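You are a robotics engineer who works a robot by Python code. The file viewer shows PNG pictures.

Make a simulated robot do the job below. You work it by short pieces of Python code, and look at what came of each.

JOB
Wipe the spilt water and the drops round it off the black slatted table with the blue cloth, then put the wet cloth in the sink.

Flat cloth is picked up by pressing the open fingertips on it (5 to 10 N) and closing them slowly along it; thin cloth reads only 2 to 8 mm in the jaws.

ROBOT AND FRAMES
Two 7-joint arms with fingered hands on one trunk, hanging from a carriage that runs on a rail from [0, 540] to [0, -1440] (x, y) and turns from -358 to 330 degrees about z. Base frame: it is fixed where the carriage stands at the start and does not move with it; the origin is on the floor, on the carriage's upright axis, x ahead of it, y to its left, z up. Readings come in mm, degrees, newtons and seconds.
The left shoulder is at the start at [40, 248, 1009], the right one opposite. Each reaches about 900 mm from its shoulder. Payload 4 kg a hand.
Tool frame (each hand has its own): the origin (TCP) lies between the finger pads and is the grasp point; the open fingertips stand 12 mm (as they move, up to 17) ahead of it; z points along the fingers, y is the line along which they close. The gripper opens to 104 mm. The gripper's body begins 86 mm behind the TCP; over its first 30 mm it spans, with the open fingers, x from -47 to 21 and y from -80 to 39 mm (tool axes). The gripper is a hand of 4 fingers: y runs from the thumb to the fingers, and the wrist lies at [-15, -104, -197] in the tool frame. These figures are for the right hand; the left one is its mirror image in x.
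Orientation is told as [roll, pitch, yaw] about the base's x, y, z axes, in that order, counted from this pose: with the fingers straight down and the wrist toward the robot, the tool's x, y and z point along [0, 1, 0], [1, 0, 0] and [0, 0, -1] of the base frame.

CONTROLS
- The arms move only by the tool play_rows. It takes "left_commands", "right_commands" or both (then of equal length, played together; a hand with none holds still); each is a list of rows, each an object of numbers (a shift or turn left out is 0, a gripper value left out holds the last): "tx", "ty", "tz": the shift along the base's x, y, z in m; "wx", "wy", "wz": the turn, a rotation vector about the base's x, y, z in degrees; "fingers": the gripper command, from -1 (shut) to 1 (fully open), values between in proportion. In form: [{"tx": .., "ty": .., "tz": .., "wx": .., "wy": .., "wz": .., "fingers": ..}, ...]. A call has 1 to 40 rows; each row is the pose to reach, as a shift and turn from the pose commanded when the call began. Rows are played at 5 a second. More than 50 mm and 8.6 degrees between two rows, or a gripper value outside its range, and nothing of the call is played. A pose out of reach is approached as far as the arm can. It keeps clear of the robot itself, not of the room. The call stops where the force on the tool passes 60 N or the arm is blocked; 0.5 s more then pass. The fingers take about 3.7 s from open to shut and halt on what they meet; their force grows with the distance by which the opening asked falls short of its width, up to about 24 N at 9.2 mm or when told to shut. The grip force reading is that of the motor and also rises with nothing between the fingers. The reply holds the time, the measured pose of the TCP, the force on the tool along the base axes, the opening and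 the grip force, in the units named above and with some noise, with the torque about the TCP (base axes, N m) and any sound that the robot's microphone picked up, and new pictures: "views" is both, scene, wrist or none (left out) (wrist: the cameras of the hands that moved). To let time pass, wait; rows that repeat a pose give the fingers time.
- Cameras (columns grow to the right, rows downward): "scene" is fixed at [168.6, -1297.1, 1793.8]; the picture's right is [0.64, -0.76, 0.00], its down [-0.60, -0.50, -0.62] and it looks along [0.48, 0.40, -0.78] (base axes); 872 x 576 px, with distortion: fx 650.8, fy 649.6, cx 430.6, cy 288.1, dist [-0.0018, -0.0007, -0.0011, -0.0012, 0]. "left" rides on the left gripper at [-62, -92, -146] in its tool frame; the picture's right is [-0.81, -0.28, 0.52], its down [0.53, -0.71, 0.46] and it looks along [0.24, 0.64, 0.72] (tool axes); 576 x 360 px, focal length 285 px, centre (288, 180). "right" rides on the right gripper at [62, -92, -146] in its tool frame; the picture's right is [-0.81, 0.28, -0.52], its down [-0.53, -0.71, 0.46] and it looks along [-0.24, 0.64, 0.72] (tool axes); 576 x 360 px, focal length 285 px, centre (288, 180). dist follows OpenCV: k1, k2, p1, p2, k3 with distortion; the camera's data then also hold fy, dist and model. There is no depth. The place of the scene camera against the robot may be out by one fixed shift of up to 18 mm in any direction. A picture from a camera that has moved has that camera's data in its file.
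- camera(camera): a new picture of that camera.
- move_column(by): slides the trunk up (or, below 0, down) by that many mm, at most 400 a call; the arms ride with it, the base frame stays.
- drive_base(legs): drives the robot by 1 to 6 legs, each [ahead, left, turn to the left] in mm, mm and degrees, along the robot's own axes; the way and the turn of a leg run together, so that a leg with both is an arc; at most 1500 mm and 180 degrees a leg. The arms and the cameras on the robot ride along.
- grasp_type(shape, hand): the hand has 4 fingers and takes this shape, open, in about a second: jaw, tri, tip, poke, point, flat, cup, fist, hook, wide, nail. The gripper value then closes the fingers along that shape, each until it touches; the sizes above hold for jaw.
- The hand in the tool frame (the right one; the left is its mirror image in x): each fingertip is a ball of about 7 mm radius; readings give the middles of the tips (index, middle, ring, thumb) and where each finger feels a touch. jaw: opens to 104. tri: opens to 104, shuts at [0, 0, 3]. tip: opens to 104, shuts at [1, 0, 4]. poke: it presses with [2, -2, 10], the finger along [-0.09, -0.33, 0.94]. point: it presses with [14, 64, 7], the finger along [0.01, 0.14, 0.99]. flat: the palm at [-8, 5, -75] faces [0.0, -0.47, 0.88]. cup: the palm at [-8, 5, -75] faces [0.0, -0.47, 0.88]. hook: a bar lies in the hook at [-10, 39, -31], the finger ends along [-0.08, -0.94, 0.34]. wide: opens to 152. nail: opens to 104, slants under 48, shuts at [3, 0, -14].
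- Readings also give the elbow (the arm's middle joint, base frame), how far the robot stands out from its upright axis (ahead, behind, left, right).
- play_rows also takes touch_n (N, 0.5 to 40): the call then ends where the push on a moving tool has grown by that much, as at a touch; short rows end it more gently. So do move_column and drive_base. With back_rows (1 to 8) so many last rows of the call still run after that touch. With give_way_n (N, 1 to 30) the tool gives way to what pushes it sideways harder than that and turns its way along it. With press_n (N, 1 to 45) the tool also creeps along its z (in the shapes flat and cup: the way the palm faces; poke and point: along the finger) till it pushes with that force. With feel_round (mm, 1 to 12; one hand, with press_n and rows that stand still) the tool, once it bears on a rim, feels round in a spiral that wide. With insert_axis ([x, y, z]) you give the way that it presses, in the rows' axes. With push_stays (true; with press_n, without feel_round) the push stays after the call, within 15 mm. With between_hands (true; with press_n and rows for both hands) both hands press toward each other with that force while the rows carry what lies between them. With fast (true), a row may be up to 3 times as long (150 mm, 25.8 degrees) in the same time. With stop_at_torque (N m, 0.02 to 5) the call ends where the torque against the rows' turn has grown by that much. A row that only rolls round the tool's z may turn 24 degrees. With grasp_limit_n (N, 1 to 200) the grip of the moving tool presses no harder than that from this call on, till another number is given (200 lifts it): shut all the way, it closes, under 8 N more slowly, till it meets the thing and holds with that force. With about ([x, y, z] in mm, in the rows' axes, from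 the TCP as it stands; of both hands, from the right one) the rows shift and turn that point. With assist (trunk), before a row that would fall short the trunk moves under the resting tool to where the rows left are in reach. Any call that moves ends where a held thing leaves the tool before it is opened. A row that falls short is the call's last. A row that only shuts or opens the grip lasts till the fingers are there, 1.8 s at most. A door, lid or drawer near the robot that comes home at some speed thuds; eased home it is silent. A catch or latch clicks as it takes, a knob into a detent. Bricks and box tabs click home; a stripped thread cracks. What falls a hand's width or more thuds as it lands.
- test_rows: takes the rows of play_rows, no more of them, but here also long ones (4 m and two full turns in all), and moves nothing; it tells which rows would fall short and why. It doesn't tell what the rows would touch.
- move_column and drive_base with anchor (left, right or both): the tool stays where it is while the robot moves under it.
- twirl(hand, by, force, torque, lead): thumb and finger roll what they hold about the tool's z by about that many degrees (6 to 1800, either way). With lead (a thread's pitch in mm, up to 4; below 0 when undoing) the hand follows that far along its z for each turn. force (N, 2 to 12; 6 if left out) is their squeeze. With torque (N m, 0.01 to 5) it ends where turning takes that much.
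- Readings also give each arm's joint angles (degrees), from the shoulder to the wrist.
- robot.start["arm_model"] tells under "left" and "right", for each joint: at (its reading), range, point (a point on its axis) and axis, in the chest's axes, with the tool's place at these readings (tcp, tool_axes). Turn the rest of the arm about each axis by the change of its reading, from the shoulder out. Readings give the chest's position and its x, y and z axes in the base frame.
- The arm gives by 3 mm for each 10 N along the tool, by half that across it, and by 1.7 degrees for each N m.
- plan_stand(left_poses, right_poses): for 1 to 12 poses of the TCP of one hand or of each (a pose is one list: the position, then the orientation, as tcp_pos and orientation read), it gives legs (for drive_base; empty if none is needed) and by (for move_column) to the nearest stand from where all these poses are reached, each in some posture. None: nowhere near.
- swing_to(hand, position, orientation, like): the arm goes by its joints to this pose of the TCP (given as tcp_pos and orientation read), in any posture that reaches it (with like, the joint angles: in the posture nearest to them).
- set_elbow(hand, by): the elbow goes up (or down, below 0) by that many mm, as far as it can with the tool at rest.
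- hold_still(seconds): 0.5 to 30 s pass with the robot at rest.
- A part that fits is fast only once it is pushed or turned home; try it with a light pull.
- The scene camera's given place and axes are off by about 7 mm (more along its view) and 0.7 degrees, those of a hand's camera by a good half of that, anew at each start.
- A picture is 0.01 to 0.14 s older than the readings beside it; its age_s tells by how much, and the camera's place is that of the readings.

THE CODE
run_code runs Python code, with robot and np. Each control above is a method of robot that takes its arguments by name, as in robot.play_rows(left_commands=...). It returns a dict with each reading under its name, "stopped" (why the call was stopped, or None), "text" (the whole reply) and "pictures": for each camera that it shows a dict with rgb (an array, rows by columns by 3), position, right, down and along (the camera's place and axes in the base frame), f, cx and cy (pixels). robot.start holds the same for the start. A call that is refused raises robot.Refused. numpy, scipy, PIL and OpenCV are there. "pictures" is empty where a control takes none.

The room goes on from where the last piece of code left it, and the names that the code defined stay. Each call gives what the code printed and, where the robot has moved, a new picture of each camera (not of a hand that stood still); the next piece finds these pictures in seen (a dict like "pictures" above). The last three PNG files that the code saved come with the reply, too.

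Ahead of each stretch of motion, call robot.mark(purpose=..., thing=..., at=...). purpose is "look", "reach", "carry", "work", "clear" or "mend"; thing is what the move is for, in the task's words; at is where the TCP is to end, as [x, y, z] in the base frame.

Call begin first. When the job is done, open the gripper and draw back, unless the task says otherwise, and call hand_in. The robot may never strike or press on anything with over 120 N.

Request:
begin()

```text
The code runs in /workdir/runs/start0.
time: 0.0
left_tcp_pos: [460.1, 15.6, 677.9]
left_orientation: [0.0, 0.0, 0.0]
left_force: [0.5, 0.5, -0.2]
left_moment: [0.0, -0.01, 0.0]
left_gripper_width: 103.4
left_grasp_force: 0.1
left_shape: jaw
left_fingertips: [[-5.0, 57.8, 2.2], [11.0, 59.5, 4.1], [28.3, 60.1, -0.1], [0.0, -59.1, 2.1]]
left_joint angles: [12.6, 1.9, -38.8, 117.2, -13.7, -96.4, 35.2]
left_elbow: [134.6, 240.6, 699.1]
right_tcp_pos: [319.8, -391.1, 674.8]
right_orientation: [0.0, 0.0, 0.0]
right_force: [0.3, 0.3, 0.5]
right_moment: [0.0, 0.04, 0.01]
right_gripper_width: 103.6
right_grasp_force: 0.1
right_shape: jaw
right_fingertips: [[6.3, 58.2, 3.0], [-11.5, 59.1, 4.0], [-27.8, 59.1, 0.7], [-0.1, -59.1, 2.1]]
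right_joint angles: [-49.5, 37.7, 35.2, 143.3, 42.3, -64.2, 14.0]
right_elbow: [-131.0, -461.9, 830.6]
trunk travel left (down, up): [-131.0, 632.0]
robot x, y, heading: [-3.5, 1.1, 0.1]
stands out: [535.0, 194.0, 319.0, 539.0]
chest position: [0.2, 0.5, 1009.3]
chest axes: [[1.0, 0.0, 0.0], [0.0, 1.0, 0.0], [0.0, 0.0, 1.0]]
at 0 s; pictures: scene, right, left
```

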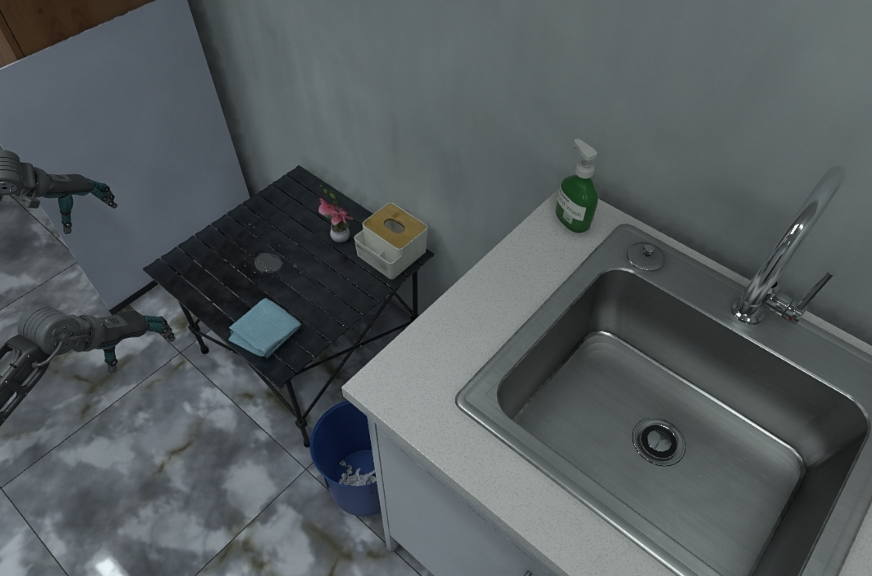

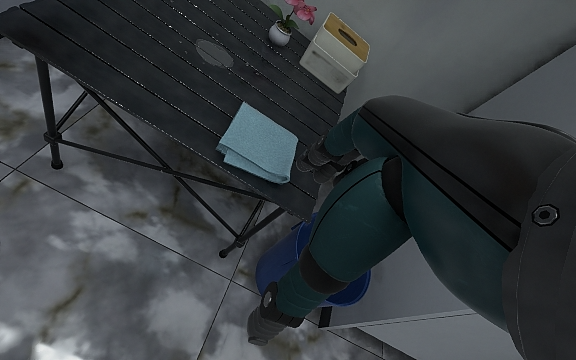

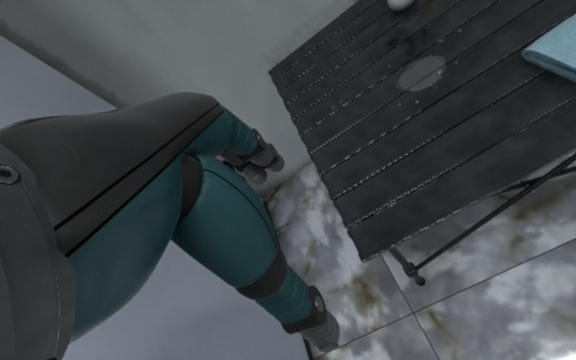

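```python
import cv2, json
from PIL import Image
S=robot.start
print(S.keys())
P0=S['pictures']
for k,p in P0.items():
    print(k,{a:(b if a!='rgb' else b.shape) for a,b in p.items()})
print(json.dumps(S['arm_model'],default=str))
def crop(p,box,sc,name,gain=1.0):
    im=p['rgb'][box[1]:box[3],box[0]:box[2]]
    im=cv2.resize(im,None,fx=sc,fy=sc,interpolation=cv2.INTER_CUBIC)
    im=np.clip(im.astype(float)*gain,0,255).astype(np.uint8)
    Image.fromarray(im).save(name)
crop(P0['scene'],(130,150,450,400),4,'a.png',1.5)
crop(P0['right'],(130,0,390,230),5,'b.png',1.5)
crop(P0['left'],(260,0,576,280),4,'c.png',1.5)
```

```text
dict_keys(['stopped', 'text', 'time', 'left_tcp_pos', 'left_orientation', 'left_force', 'left_moment', 'left_gripper_width', 'left_grasp_force', 'left_shape', 'left_fingertips', 'left_joint angles', 'left_elbow', 'right_tcp_pos', 'right_orientation', 'right_force', 'right_moment', 'right_gripper_width', 'right_grasp_force', 'right_shape', 'right_fingertips', 'right_joint angles', 'right_elbow', 'trunk travel left (down, up)', 'robot x, y, heading', 'stands out', 'chest position', 'chest axes', 'pictures', 'arm_model'])
scene {'position': array([  168.6, -1297.1,  1793.8]), 'right': array([ 0.6449, -0.7643,  0.    ]), 'down': array([-0.5977, -0.5043, -0.6232]), 'along': array([ 0.4763,  0.4019, -0.782 ]), 'f': 650.8, 'cx': 430.6, 'cy': 288.1, 'fy': 649.6, 'dist': array([-0.0018, -0.0007, -0.0011, -0.0012,  0.    ]), 'model': 'radial', 'age_s': 0.073, 'rgb': (576, 872, 3)}
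right {'position': array([ 229. , -329.1,  822.7]), 'right': array([ 0.2755, -0.8105,  0.5169]), 'down': array([-0.7128, -0.533 , -0.456 ]), 'along': array([ 0.6451, -0.2428, -0.7244]), 'f': 285.2, 'cx': 288.0, 'cy': 180.0, 'age_s': 0.039, 'rgb': (360, 576, 3)}
left {'position': array([366.9, -45.9, 825.2]), 'right': array([-0.276 , -0.811 , -0.5158]), 'down': array([-0.7141,  0.5322, -0.4547]), 'along': array([ 0.6433,  0.2429, -0.7261]), 'f': 285.2, 'cx': 288.0, 'cy': 180.0, 'age_s': 0.033, 'rgb': (360, 576, 3)}
{"left": {"at": [12.55, 1.94, -38.84, 117.2, -13.72, -96.43, 35.2], "range": [[-66.0, 170.0], [-23.0, 147.0], [-147.0, 147.0], [2.0, 144.0], [-164.0, 164.0], [-115.0, 115.0], [-172.0, 172.0]], "point": [[40.0, 176.5, 0.0], [40.0, 248.3, 0.0], [61.1, 251.6, -94.9], [134.0, 240.0, -312.0], [216.0, 167.6, -271.5], [354.9, 30.7, -133.4], [388.0, 30.7, -177.3]], "axis": [[0.0, -1.0, 0.0], [0.9761, 0.0, 0.2173], [-0.2172, -0.0338, 0.9755], [-0.6064, -0.7785, -0.162], [-0.5811, 0.5729, -0.578], [-0.4604, -0.8171, -0.347], [-0.6017, -0.0001, 0.7987]], "slides": [false, false, false, false, false, false, false], "tcp": [459.4, 15.7, -330.6], "tool_axes": [[0.0, 1.0, 0.0001], [1.0, 0.0, -0.0001], [-0.0001, 0.0001, -1.0]]}, "right": {"at": [-49.53, 37.73, 35.24, 143.32, 42.34, -64.16, 13.97], "range": [[-66.0, 170.0], [-23.0, 147.0], [-147.0, 147.0], [2.0, 144.0], [-164.0, 164.0], [-115.0, 115.0], [-172.0, 172.0]], "point": [[40.0, -176.5, 0.0], [40.0, -248.3, 0.0], [-18.6, -307.8, -50.0], [-130.7, -460.8, -178.6], [-14.1, -458.8, -177.8], [215.3, -406.7, -135.4], [248.4, -406.7, -179.3]], "axis": [[0.0, -1.0, 0.0], [-0.649, 0.0, 0.7608], [-0.6017, -0.6119, -0.5133], [0.0057, -0.646, 0.7633], [0.9597, 0.2181, 0.1774], [0.1935, -0.9702, 0.1457], [0.6018, 0.0001, -0.7986]],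 "slides": [false, false, false, false, false, false, false], "tcp": [319.7, -391.7, -332.6], "tool_axes": [[-0.0008, 1.0, -0.0005], [1.0, 0.0008, 0.0], [0.0, -0.0005, -1.0]]}}
at 0 s; pictures: a.png, b.png, c.png
```

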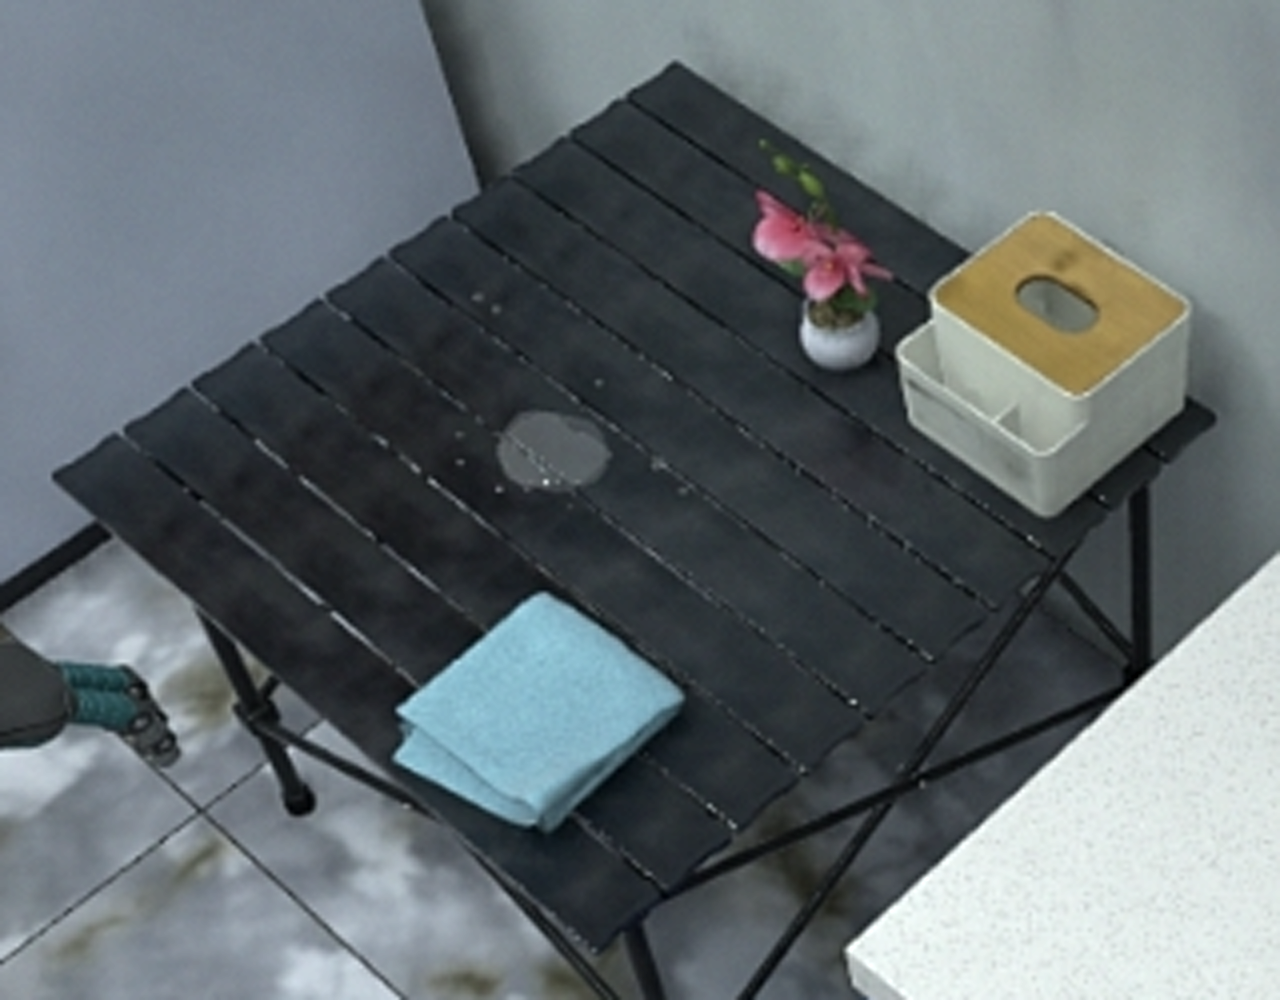

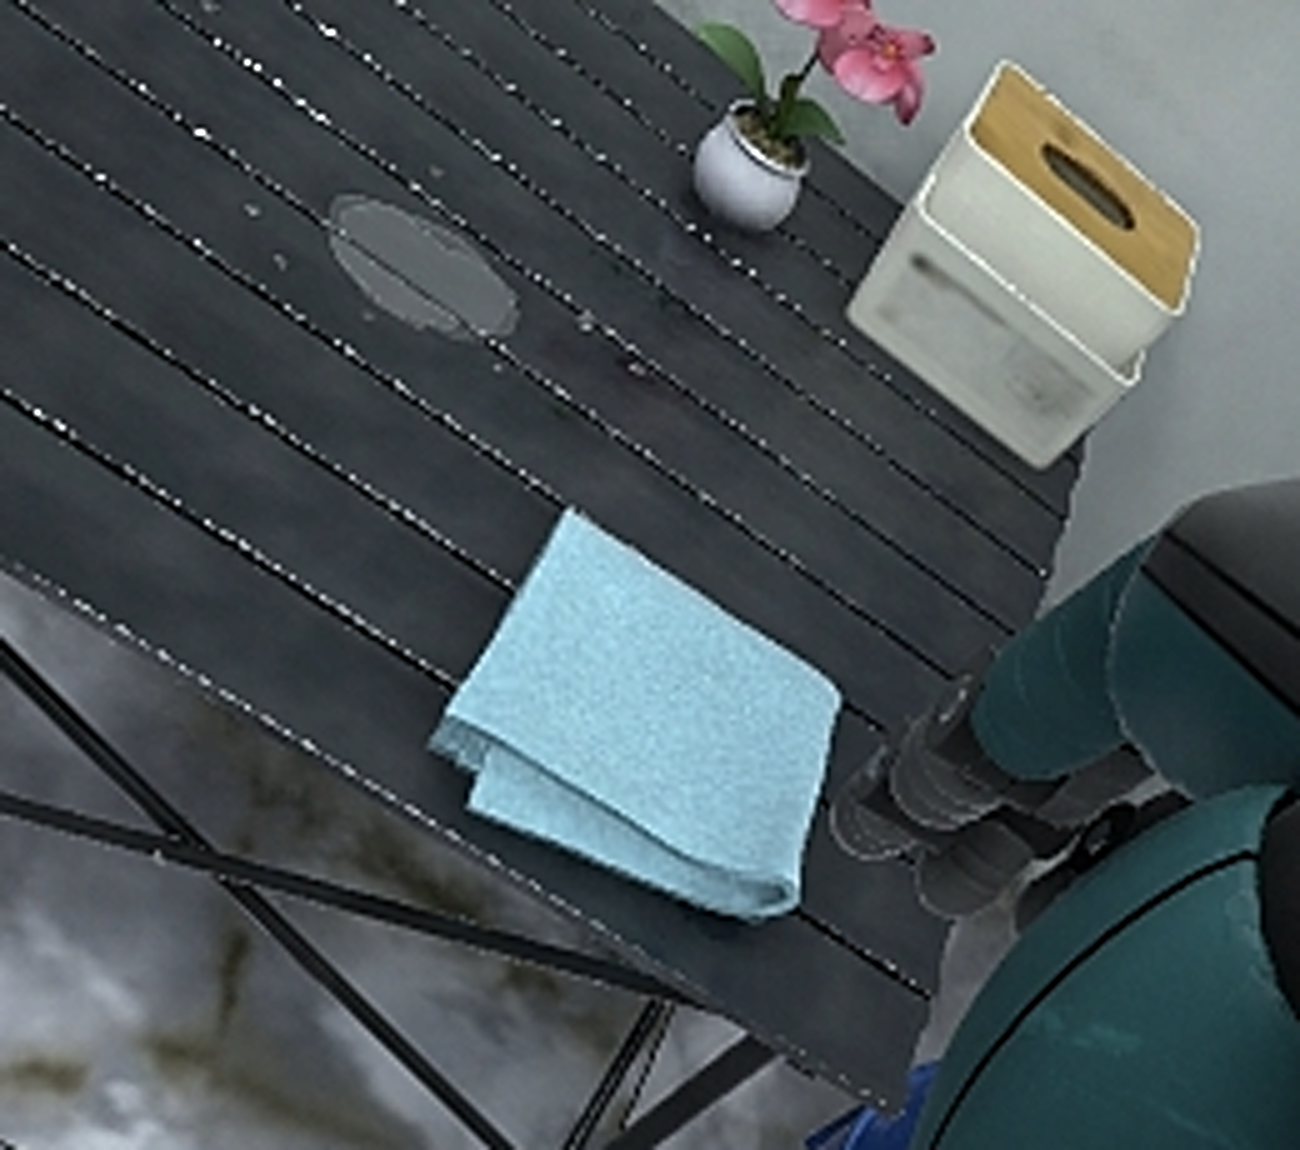

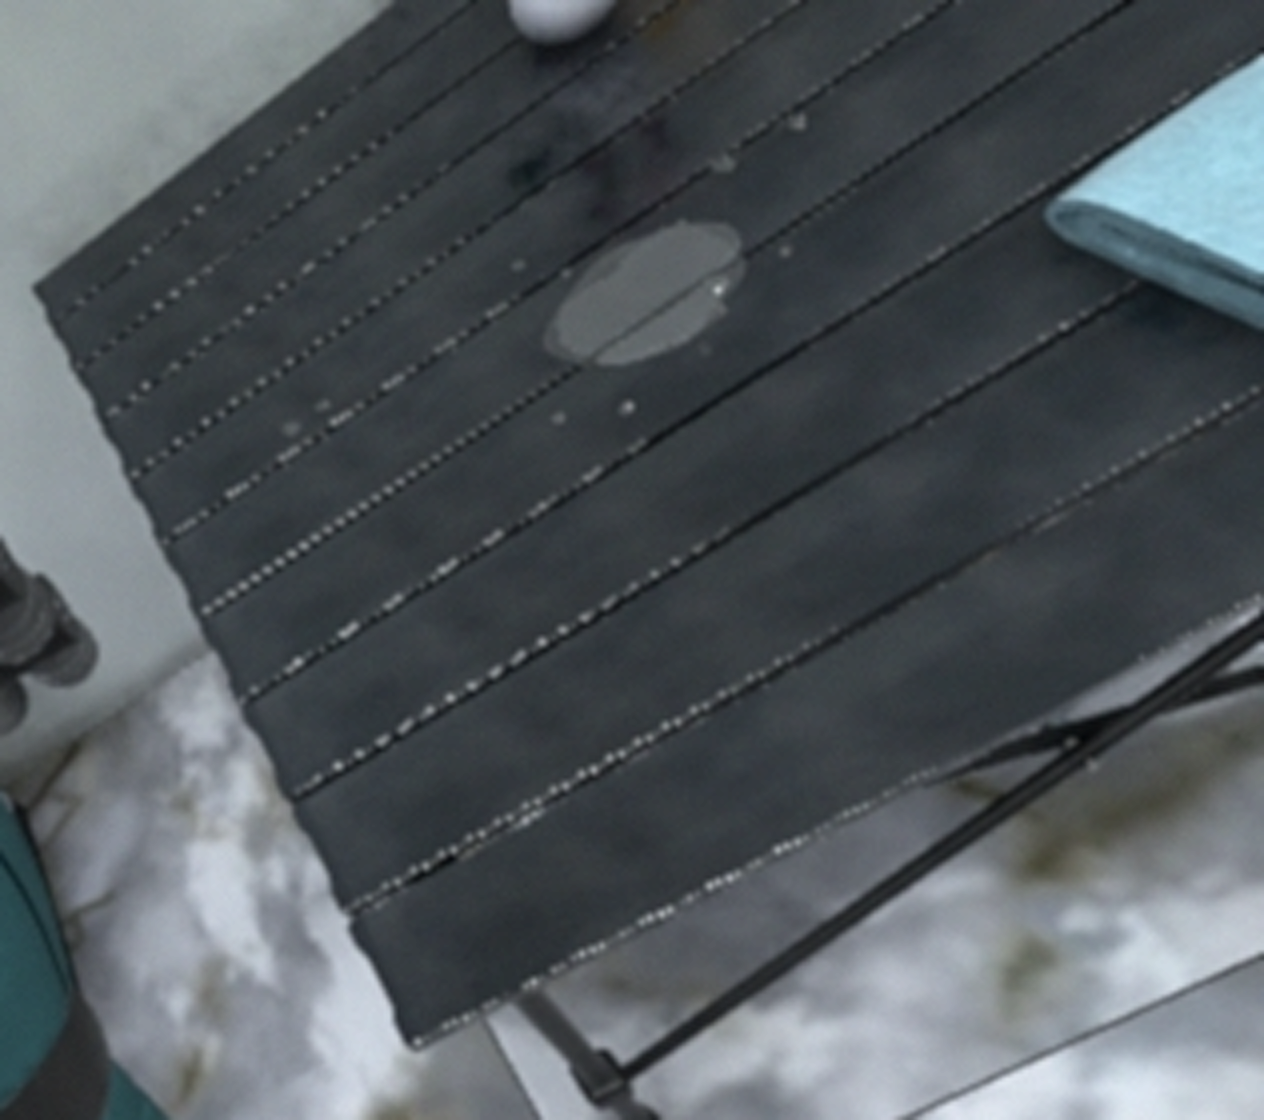

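```python
def ray(p,u,v):
    fx=p['f']; fy=p.get('fy',fx)
    if 'dist' in p:
        K=np.array([[fx,0,p['cx']],[0,fy,p['cy']],[0,0,1]])
        x,y=cv2.undistortPoints(np.array([[[u,v]]],float),K,np.array(p['dist']))[0,0]
    else:
        x=(u-p['cx'])/fx; y=(v-p['cy'])/fy
    d=x*np.array(p['right'])+y*np.array(p['down'])+np.array(p['along'])
    return np.array(p['position'],float),d/np.linalg.norm(d)
def onz(p,u,v,z):
    o,d=ray(p,u,v); return o+d*(z-o[2])/d[2]
def proj(p,X):
    X=np.asarray(X,float)-p['position']
    z=X@p['along']; x=X@p['right']/z; y=X@p['down']/z
    if 'dist' in p:
        k1,k2,p1,p2,k3=p['dist']; r2=x*x+y*y; k=1+k1*r2+k2*r2*r2
        x,y=x*k+2*p1*x*y+p2*(r2+2*x*x), y*k+p1*(r2+2*y*y)+2*p2*x*y
    return np.stack([p['cx']+p['f']*x,p['cy']+p.get('fy',p['f'])*y],-1)
def tri(obs):
    A=np.zeros((3,3));b=np.zeros(3);R=[]
    for p,u,v in obs:
        o,d=ray(p,u,v);M=np.eye(3)-np.outer(d,d);A+=M;b+=M@o;R.append((o,M))
    X=np.linalg.solve(A,b)
    return X.round(1),[round(float(np.linalg.norm(M@(X-o))),1) for o,M in R]
sc=lambda u,v:(P0['scene'],130+(u+.5)/4-.5,150+(v+.5)/4-.5)
rc=lambda u,v:(P0['right'],130+(u+.5)/5-.5,(v+.5)/5-.5)
lc=lambda u,v:(P0['left'],260+(u+.5)/4-.5,(v+.5)/4-.5)
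pts={'puddle':[sc(553,451),rc(424,267),lc(645,294)],
'd1':[sc(599,382),rc(436,172),lc(518,265)],
'd2':[sc(660,464),rc(586,322),lc(722,162)],
'd3':[sc(683,490),rc(637,369),lc(798,122)],
'd4':[sc(460,435),rc(252,209),lc(558,417)],
'd5':[sc(460,462),rc(280,261),lc(627,407)],
'd6':[sc(478,297),lc(290,428)],
'd7':[sc(496,309),lc(323,404)],
'FL':[sc(52,474),lc(414,1047)],
'BL':[sc(677,61),lc(34,288)],
'FR':[sc(598,953),rc(900,1115)],
'clothBL':[sc(543,592),rc(570,509),lc(1050,207)],
'clothBR':[sc(684,695),rc(840,695)],
'clothFL':[sc(398,710),rc(446,713)],
'clothFR':[sc(540,812),rc(797,880)],
}
for k,o in pts.items(): print(k,tri(o), tri(o[1:]) if len(o)==3 else '')
# averaged pictures
def avg(cam,n=8):
    L=[robot.camera(camera=cam)['pictures'][cam] for i in range(n)]
    p=dict(L[-1]); p['rgb']=np.mean([l['rgb'].astype(float) for l in L],0); return p
A0={c:avg(c,6) for c in ['scene','left','right']}
```

```text
puddle (array([ 764.1, -207.6,  433.8]), [13.0, 3.3, 10.3]) (array([ 749.2, -209.4,  438.5]), [1.8, 1.8])
d1 (array([ 829.5, -181.9,  431.3]), [12.6, 3.5, 9.8]) (array([ 813.1, -184.3,  436.5]), [1.3, 1.3])
d2 (array([ 804.9, -271. ,  432.7]), [12.2, 3.9, 9.0]) (array([ 790.8, -271.6,  436.6]), [0.9, 0.9])
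d3 (array([ 797.8, -301.1,  433.8]), [12.8, 4.0, 9.7]) (array([ 782.4, -300.8,  438.4]), [1.0, 1.0])
d4 (array([ 732.6, -147. ,  432. ]), [13.8, 4.6, 9.9]) (array([ 718.8, -150.2,  436.1]), [0.8, 0.8])
d5 (array([ 714.7, -168.6,  434.2]), [14.8, 5.1, 10.3]) (array([ 701.6, -171.7,  437.2]), [0.9, 0.9])
d6 (array([830.3, -52.6, 431.9]), [11.3, 11.3]) 
d7 (array([830.2, -72.5, 432.6]), [11.4, 11.4]) 
FL (array([521.8,  25.3, 450.3]), [15.3, 15.3]) 
BL (array([1107.2,   35.7,  424.3]), [9.4, 9.4]) 
FR (array([ 524.3, -524.9,  436.3]), [7.3, 7.3]) 
clothBL (array([ 671. , -309.5,  451.5]), [13.7, 4.6, 9.6]) (array([ 663.8, -311.7,  449.6]), [2.7, 2.7])
clothBR (array([ 679.7, -437.7,  451.3]), [8.8, 8.8]) 
clothFL (array([ 554.3, -312.5,  454.2]), [9.9, 9.9]) 
clothFR (array([ 559.6, -444.4,  470.2]), [5.8, 5.8])
at 0 s; pictures: none, as the robot has not moved
```

```python
def ortho(p,z,xr=(480,1120),yr=(-560,60),s=2,gain=2.0,grid=True,name=None,off=0):
    xs=np.arange(xr[1],xr[0],-1/s); ys=np.arange(yr[1],yr[0],-1/s)
    X,Y=np.meshgrid(xs,ys,indexing='ij')
    uv=proj(p,np.stack([X,Y,np.full_like(X,z)],-1)).astype(np.float32)
    im=cv2.remap(p['rgb'].astype(np.float32),uv[...,0],uv[...,1],cv2.INTER_CUBIC)
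    im=np.clip((im-off)*gain,0,255).astype(np.uint8).copy()
    if grid:
        for x in range(int(np.ceil(xr[0]/50)*50),xr[1],50):
            r=int((xr[1]-x)*s); cv2.line(im,(0,r),(14,r),(255,255,0),1); cv2.putText(im,str(x),(16,r+4),0,0.45,(255,255,0),1)
            for y in range(int(np.ceil(yr[0]/50)*50),yr[1],50):
                c=int((yr[1]-y)*s); cv2.drawMarker(im,(c,r),(255,200,0),cv2.MARKER_CROSS,5,1)
        for y in range(int(np.ceil(yr[0]/50)*50),yr[1],50):
            c=int((yr[1]-y)*s); cv2.putText(im,str(y),(c-18,14),0,0.45,(255,255,0),1)
    if name: Image.fromarray(im).save(name)
    return im
for c in A0: ortho(A0[c],437,name=c+'_o.png')
```

```text
at 0 s; pictures: scene_o.png, left_o.png, right_o.png
```

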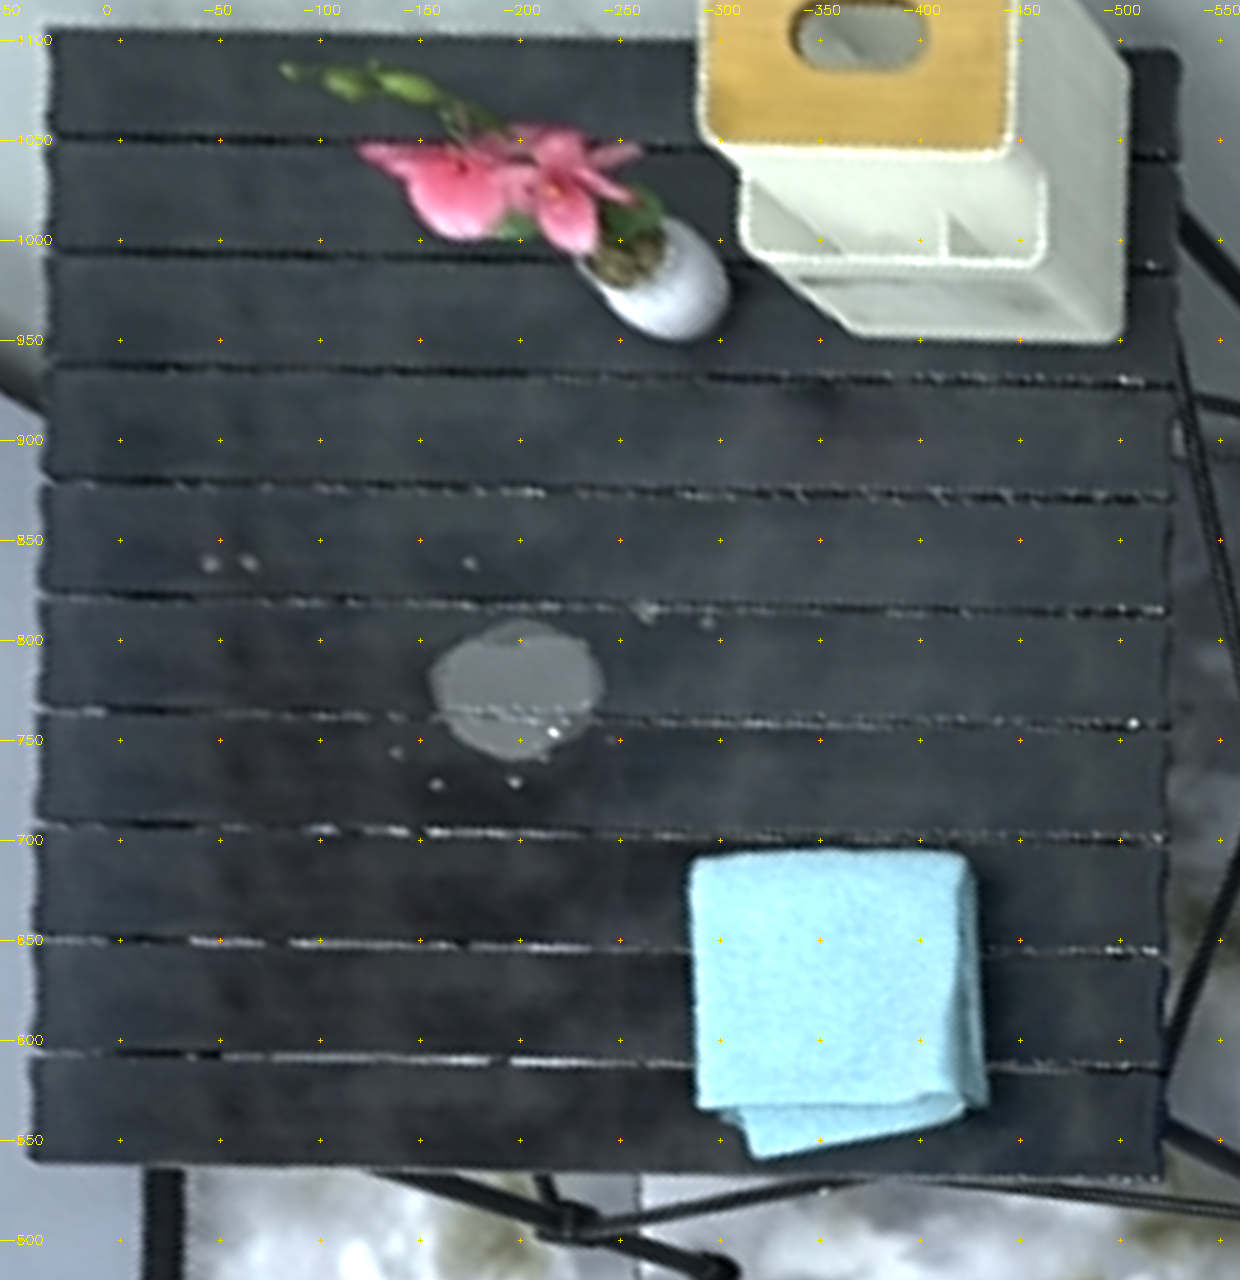

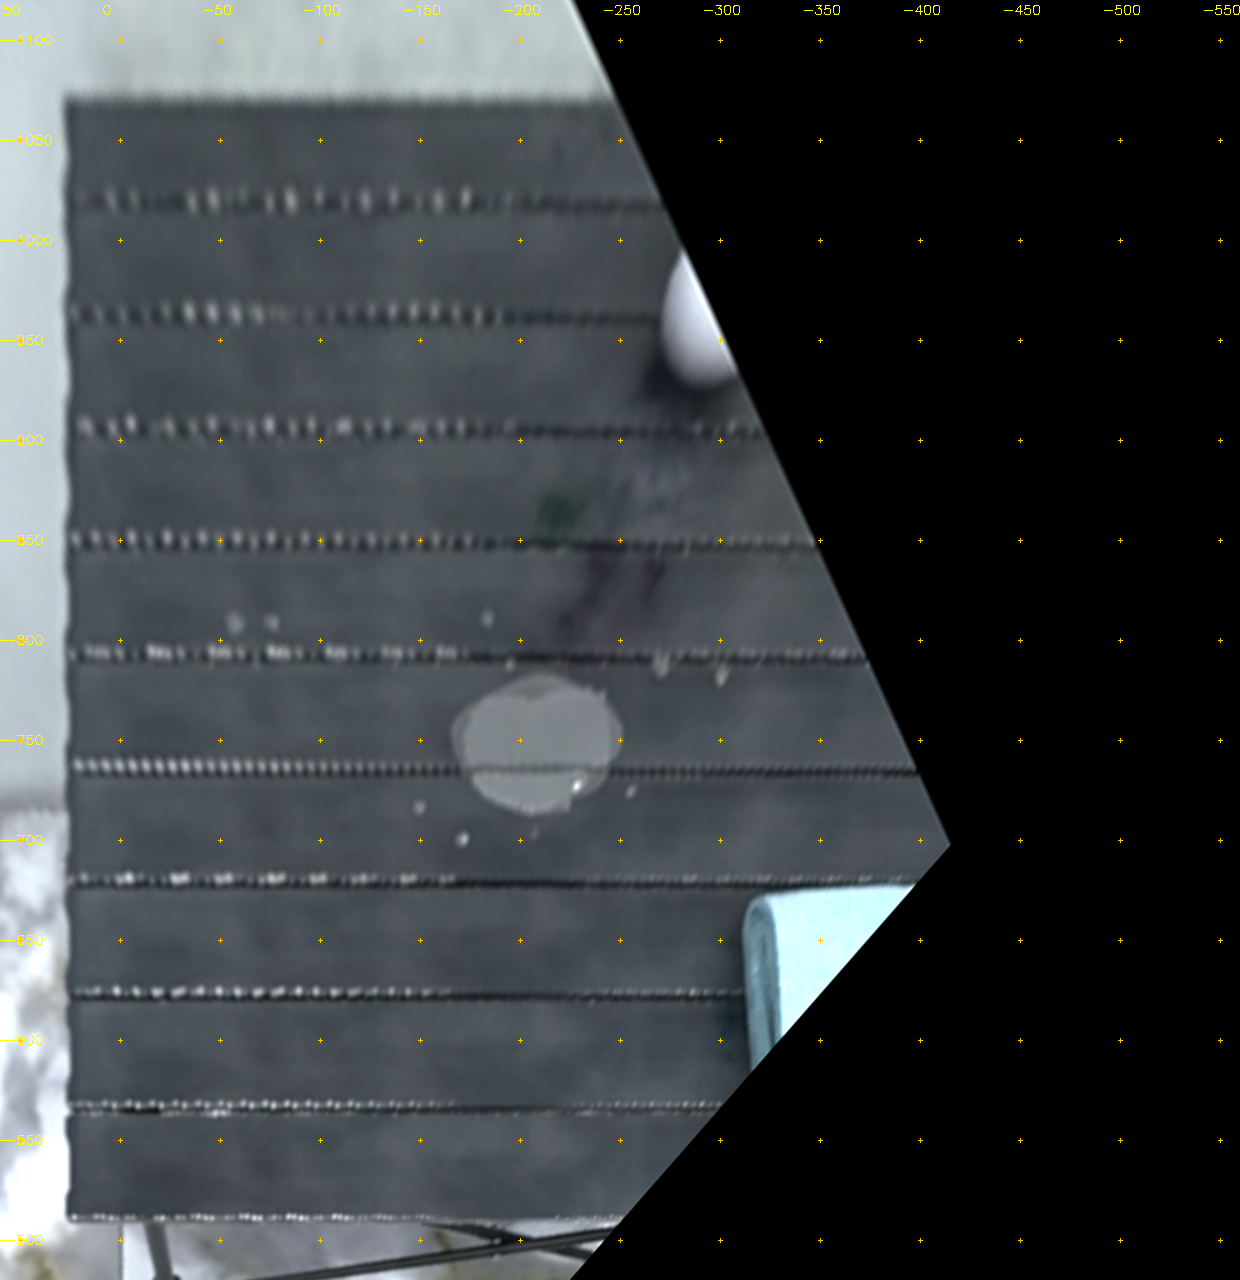

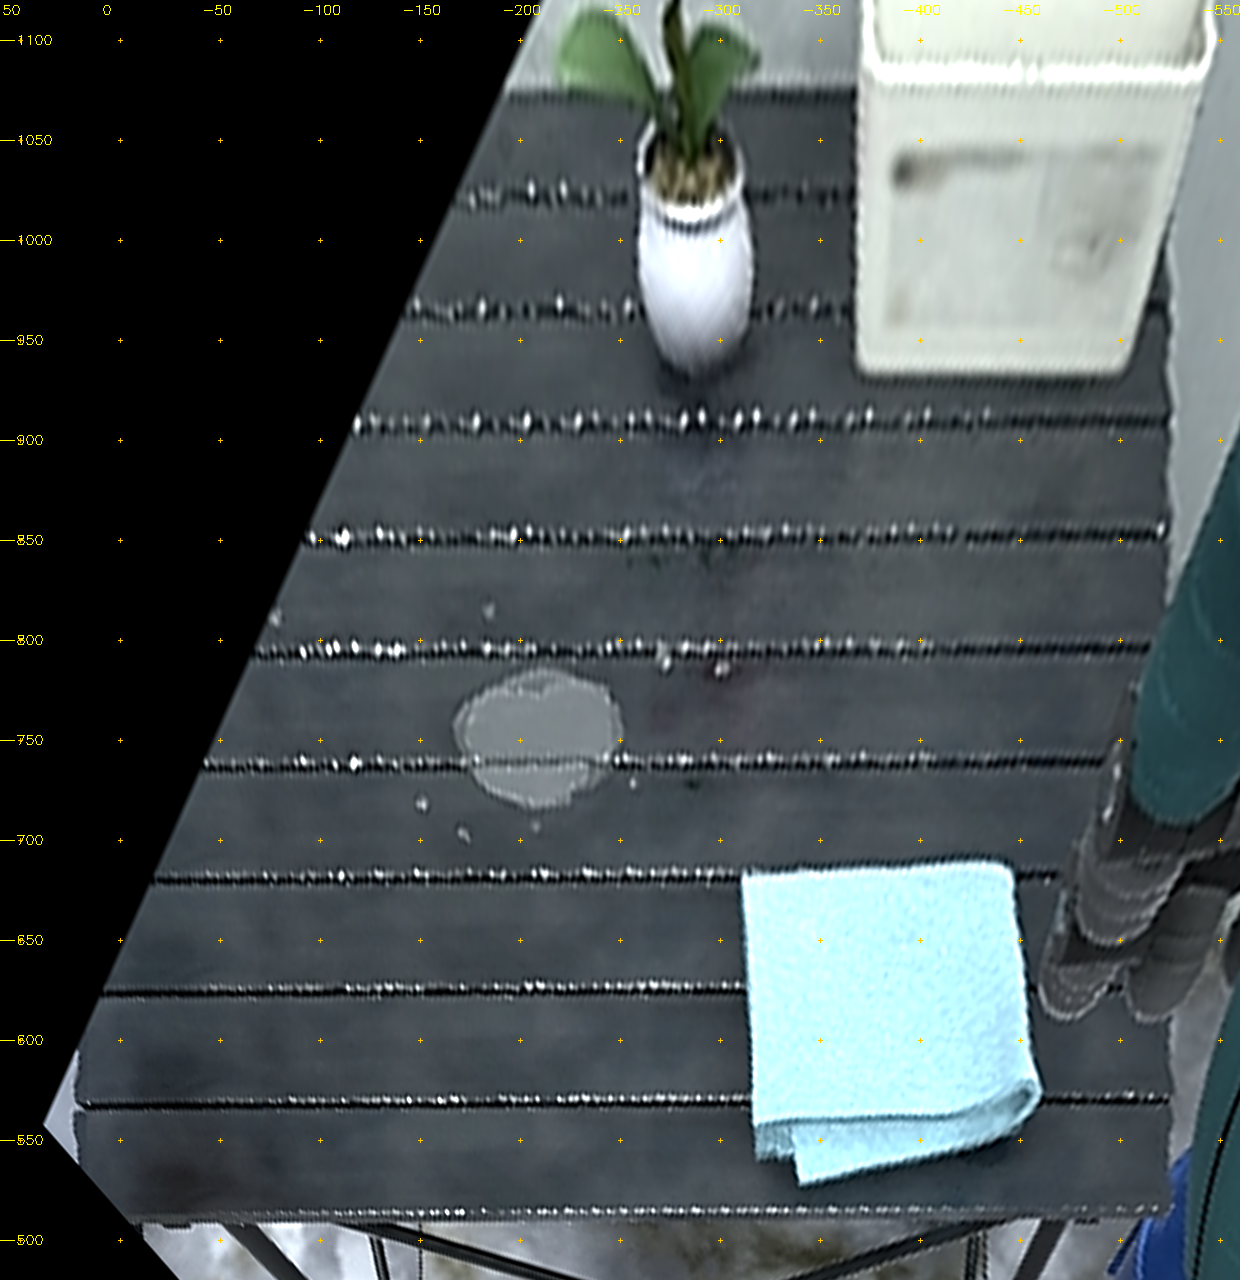

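```python
crop(A0['scene'],(0,130,220,420),4,'a.png',1.6)
crop(A0['scene'],(300,120,872,576),2.4,'b.png',1.3)
crop(A0['right'],(0,0,576,360),2.5,'c.png',1.6)
```

```text
at 0 s; pictures: a.png, b.png, c.png
```

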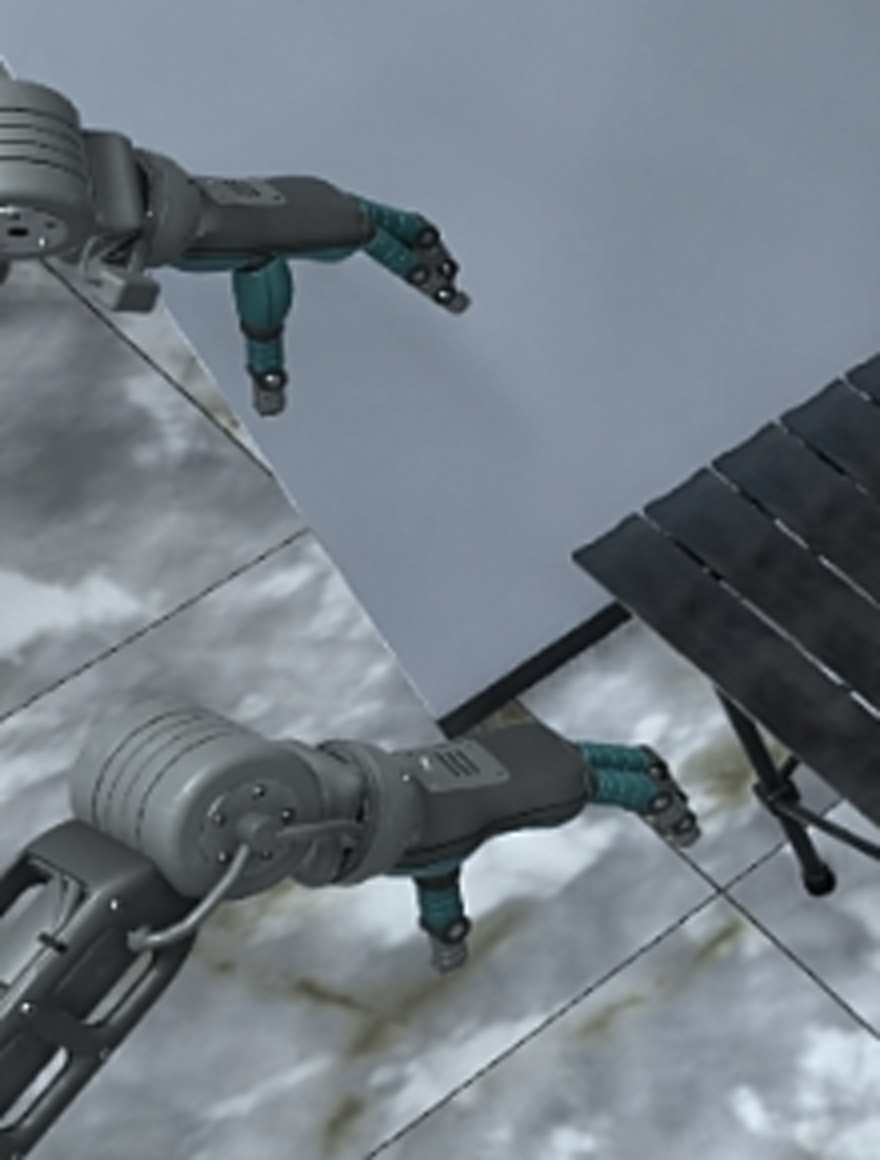

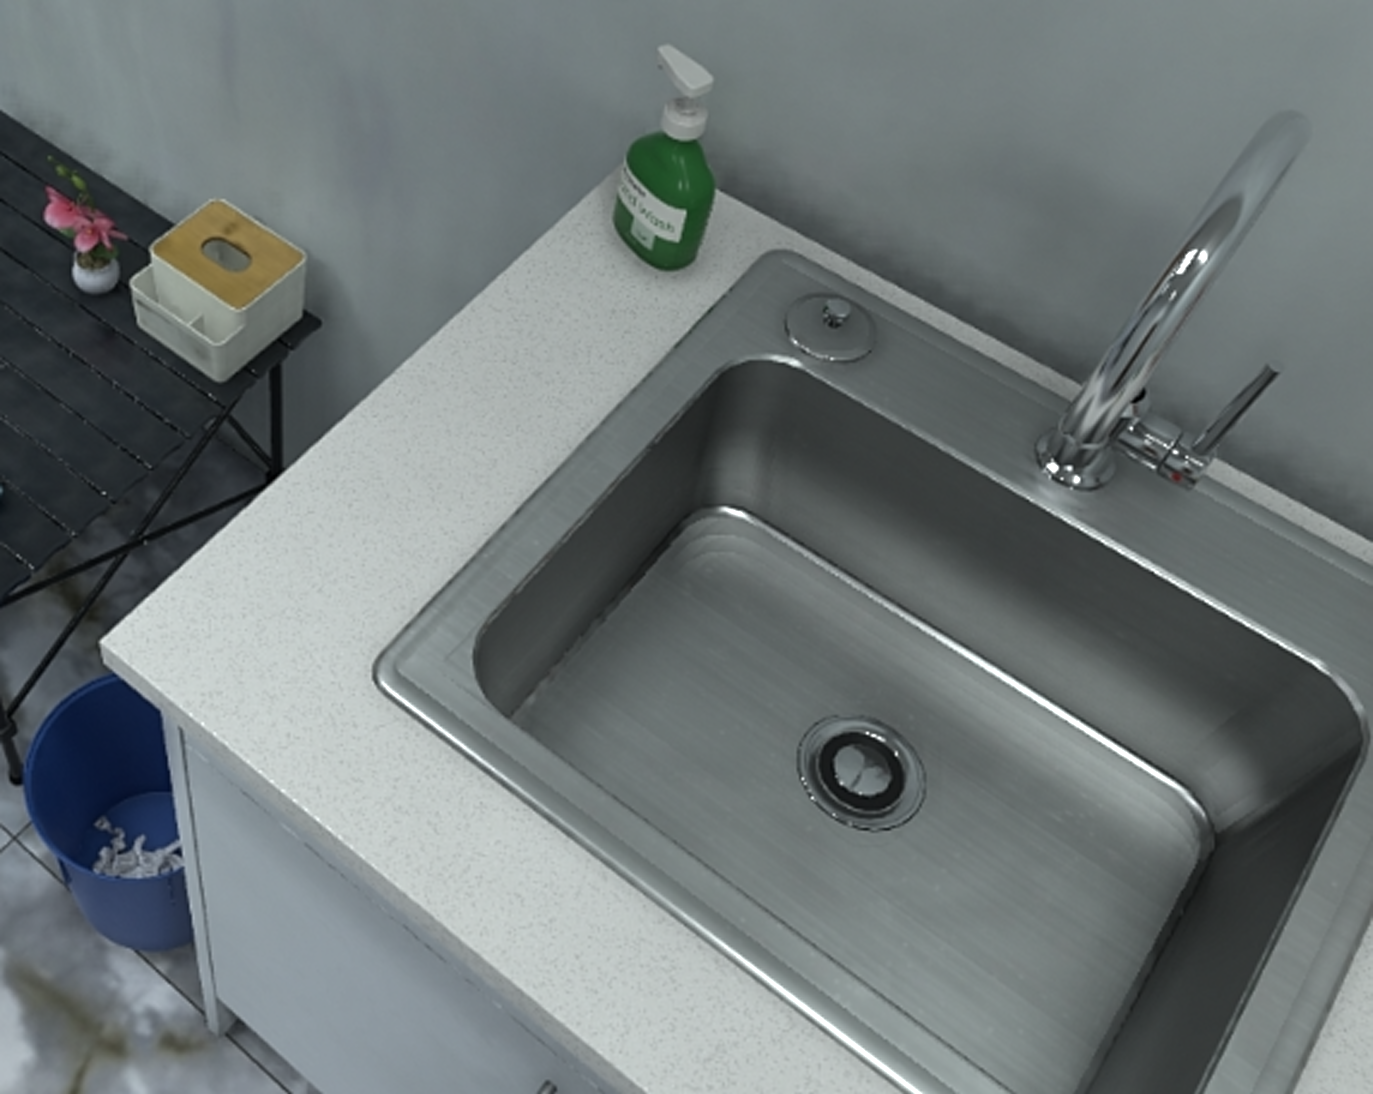

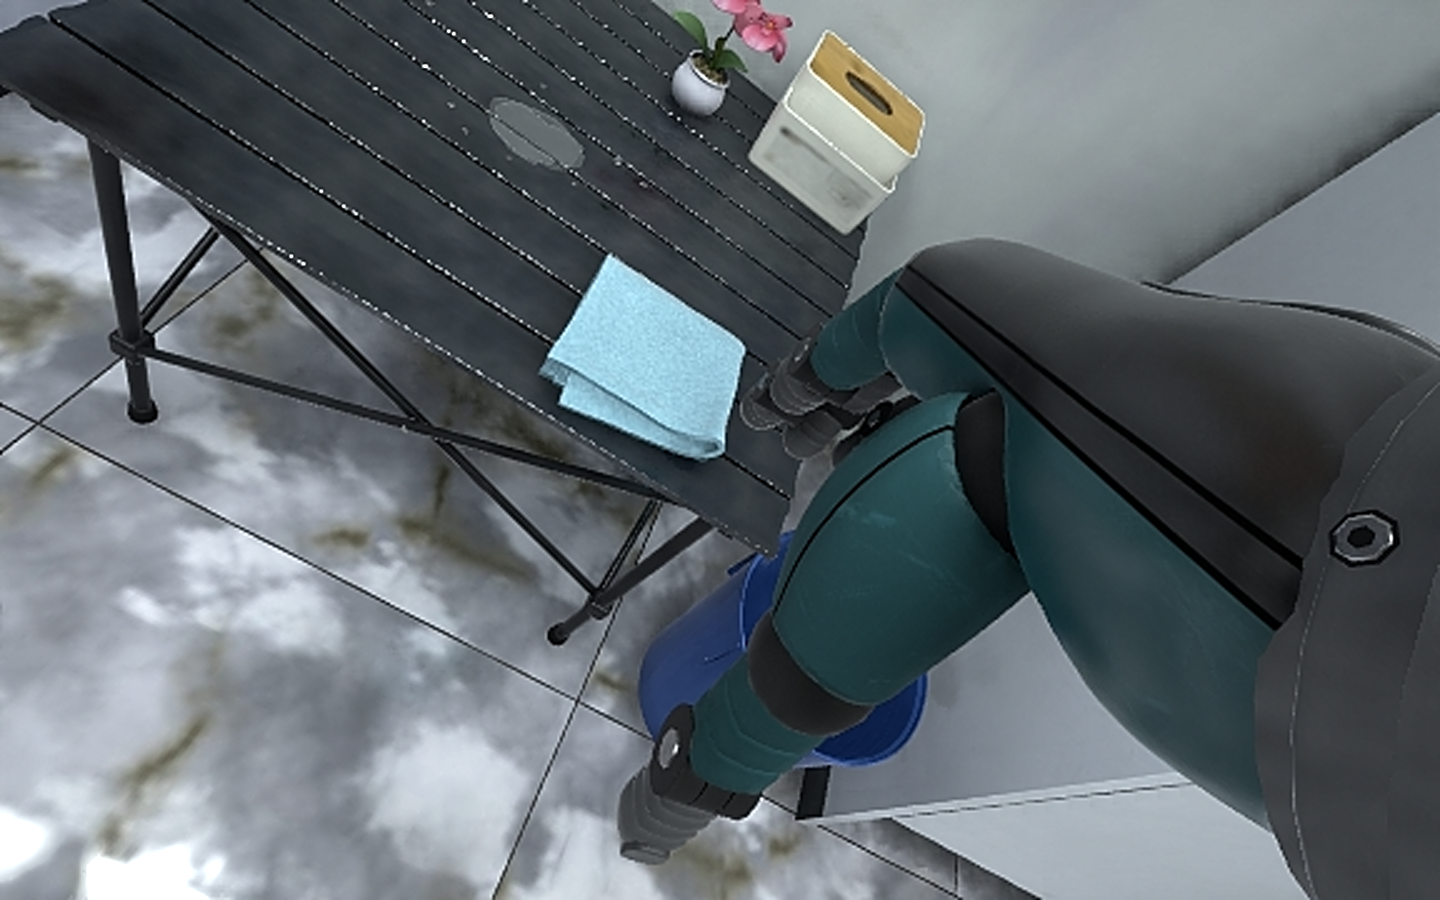

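```python
from scipy.optimize import least_squares
from scipy.spatial.transform import Rotation as Rot
a_=lambda u,v:((u+.5)/4-.5,130+(v+.5)/4-.5)
b_=lambda u,v:(300+(u+.5)/2.4-.5,120+(v+.5)/2.4-.5)
c_=lambda u,v:((u+.5)/2.5-.5,(v+.5)/2.5-.5)
pr=A0['right']
f1=onz(pr,*c_(40,424),0); f2=onz(pr,*c_(578,700),0); cab=onz(pr,*c_(797,819),0)
print('floor',f1,f2,'cab',cab)
C=[(tri(pts[k][1:])[0],pts[k][0][1:]) for k in ['puddle','d1','d2','d3','d4','d5']]
C+=[(np.array([511,24,437]),sc(52,474)[1:]),(np.array([1072,26,437]),sc(677,61)[1:]),(np.array([513,-526,437]),sc(598,953)[1:]),(np.array([1074,-525,437]),sc(1217,413)[1:])]
C+=[(np.array([401,15.6,675.8]),a_(269,402)),(np.array([260.7,-391.2,672.7]),a_(450,956)),(np.array([378.9,-418.9,674]),a_(683,832)),(np.array([518,10.6,675.7]),a_(457,301))]
C+=[(f1,a_(721,890)),(f2,b_(14,838))]
def mod(p,q):
    p=dict(p);R=Rot.from_rotvec(np.radians(q[3:])).as_matrix()
    p['position']=p['position']+q[:3]
    for k in ['right','down','along']: p[k]=R@p[k]
    return p
def res(q):
    p=mod(P0['scene'],q)
    return np.concatenate([np.concatenate([proj(p,X)-np.array(uv) for X,uv in C]),q[:3]/12,q[3:]/0.5])
o=least_squares(res,np.zeros(6));Q=o.x;print(Q.round(2),o.fun.round(1))
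SC=mod(A0['scene'],Q)
print('cab floor',onz(SC,*b_(215,1035),0))
for z in [800,830,860,900]:
    print(z,'corner',onz(SC,*b_(101,641),z).round(),'back',onz(SC,*b_(720,190),z).round(),onz(SC,*b_(1370,540),z).round())
print('panel',onz(SC,*a_(446,739),0),onz(SC,*a_(630,618),0))
for z in [900,1000,1100]: print(onz(SC,0,68,z),onz(SC,153,1,z))
```

```text
floor [509.07954483  48.42620959   0.        ] [ 512.95193734 -551.46654212    0.        ] cab [ 5.07662759e+02 -8.79085215e+02  1.13686838e-13]
[-17.17   5.2  -15.99  -0.56  -0.8    1.02] [-0.7 -0.6 -0.  -0.3 -0.4 -0.4 -1.3 -0.1 -0.1 -0.7 -0.2 -0.2 -1.3 -0.2
 -0.   0.7 -2.2 -1.4 -0.3  1.1  0.9 -0.7 -0.1  0.7  1.1  2.   0.3 -0.6
  1.4  0.4  2.9  0.4 -1.4  0.4 -1.3 -1.1 -1.6  2. ]
cab floor [ 501.04859547 -880.28309465    0.        ]
800 corner [ 488. -816.  800.] back [1189. -896.  800.] [ 1192. -1474.   800.]
830 corner [ 478. -831.  830.] back [1157. -909.  830.] [ 1160. -1469.   830.]
860 corner [ 468. -846.  860.] back [1125. -921.  860.] [ 1128. -1463.   860.]
900 corner [ 454. -865.  900.] back [1083. -937.  900.] [ 1085. -1456.   900.]
panel [443.81445361 350.03252593   0.        ] [ 6.22158066e+02  3.48203731e+02 -2.27373675e-13]
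[517.5691735  340.52917352 900.        ] [935.6516092  348.32645539 900.        ]
[ 475.85869034  154.56301882 1000.        ] [ 846.31332294  161.47203709 1000.        ]
[ 434.14820717  -31.40313589 1100.        ] [ 756.97503668  -25.3823812  1100.        ]
at 0 s; pictures: none, as the robot has not moved
```

```python
ortho(SC,903,xr=(400,1150),yr=(-1700,-820),s=1.3,gain=1.4,name='a.png')
for z in [680,700,720,740,760]:
    print(z,'drain',onz(SC,*b_(861,772),z).round(),'floor corners',onz(SC,*b_(715,512),z).round(),onz(SC,*b_(1212,835),z).round())
print('tap base',onz(SC,*b_(1075,460),905))
for z in [1050,1100,1150,1200,1250]: print(z,onz(SC,*b_(1285,125),z).round(),onz(SC,*b_(1090,420),z).round())
W=[[603,-372,450,0,0,0],[760,-340,452,0,0,0],[790,-40,452,0,0,0],[810,-200,452,0,0,0],[710,-100,452,0,0,0]]
print(robot.plan_stand(right_poses=W))
for w in W: print(w,robot.plan_stand(right_poses=[w])['text'])
print(robot.plan_stand(left_poses=W))
```

```text
680 drain [  835. -1273.   680.] floor corners [  968. -1059.   680.] [  965. -1497.   680.]
700 drain [  823. -1274.   700.] floor corners [  953. -1064.   700.] [  950. -1493.   700.]
720 drain [  810. -1274.   720.] floor corners [  939. -1068.   720.] [  935. -1489.   720.]
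740 drain [  798. -1274.   740.] floor corners [  924. -1072.   740.] [  920. -1485.   740.]
760 drain [  785. -1275.   760.] floor corners [  909. -1076.   760.] [  905. -1482.   760.]
tap base [ 1009.60836313 -1273.69172386   905.        ]
1050 [ 1253. -1262.  1050.] [  902. -1271.  1050.]
1100 [ 1177. -1264.  1100.] [  850. -1272.  1100.]
1150 [ 1102. -1266.  1150.] [  799. -1274.  1150.]
1200 [ 1026. -1268.  1200.] [  747. -1275.  1200.]
1250 [  950. -1270.  1250.] [  696. -1276.  1250.]
{'stopped': None, 'text': 'legs: [[0.0, -74.9, 0.0], [0.0, 0.0, 60.0]]\nby: -100.0', 'legs': [[0.0, -74.9, 0.0], [0.0, 0.0, 60.0]], 'by': -100.0, 'pictures': {}}
[603, -372, 450, 0, 0, 0] legs: []
by: -100.0
[760, -340, 452, 0, 0, 0] legs: [[0.0, -74.9, 0.0], [0.0, 0.0, 60.0]]
by: -100.0
[790, -40, 452, 0, 0, 0] legs: [[0.0, 0.0, 60.0]]
by: -100.0
[810, -200, 452, 0, 0, 0] legs: [[0.0, -74.9, 0.0], [0.0, 0.0, 60.0]]
by: -100.0
[710, -100, 452, 0, 0, 0] legs: [[0.0, 0.0, 30.0]]
by: -100.0
{'stopped': None, 'text': 'legs: [[0.0, -224.9, 0.0], [0.0, 0.0, -60.0]]\nby: -100.0', 'legs': [[0.0, -224.9, 0.0], [0.0, 0.0, -60.0]], 'by': -100.0, 'pictures': {}}
at 0 s; pictures: scene, a.png
```

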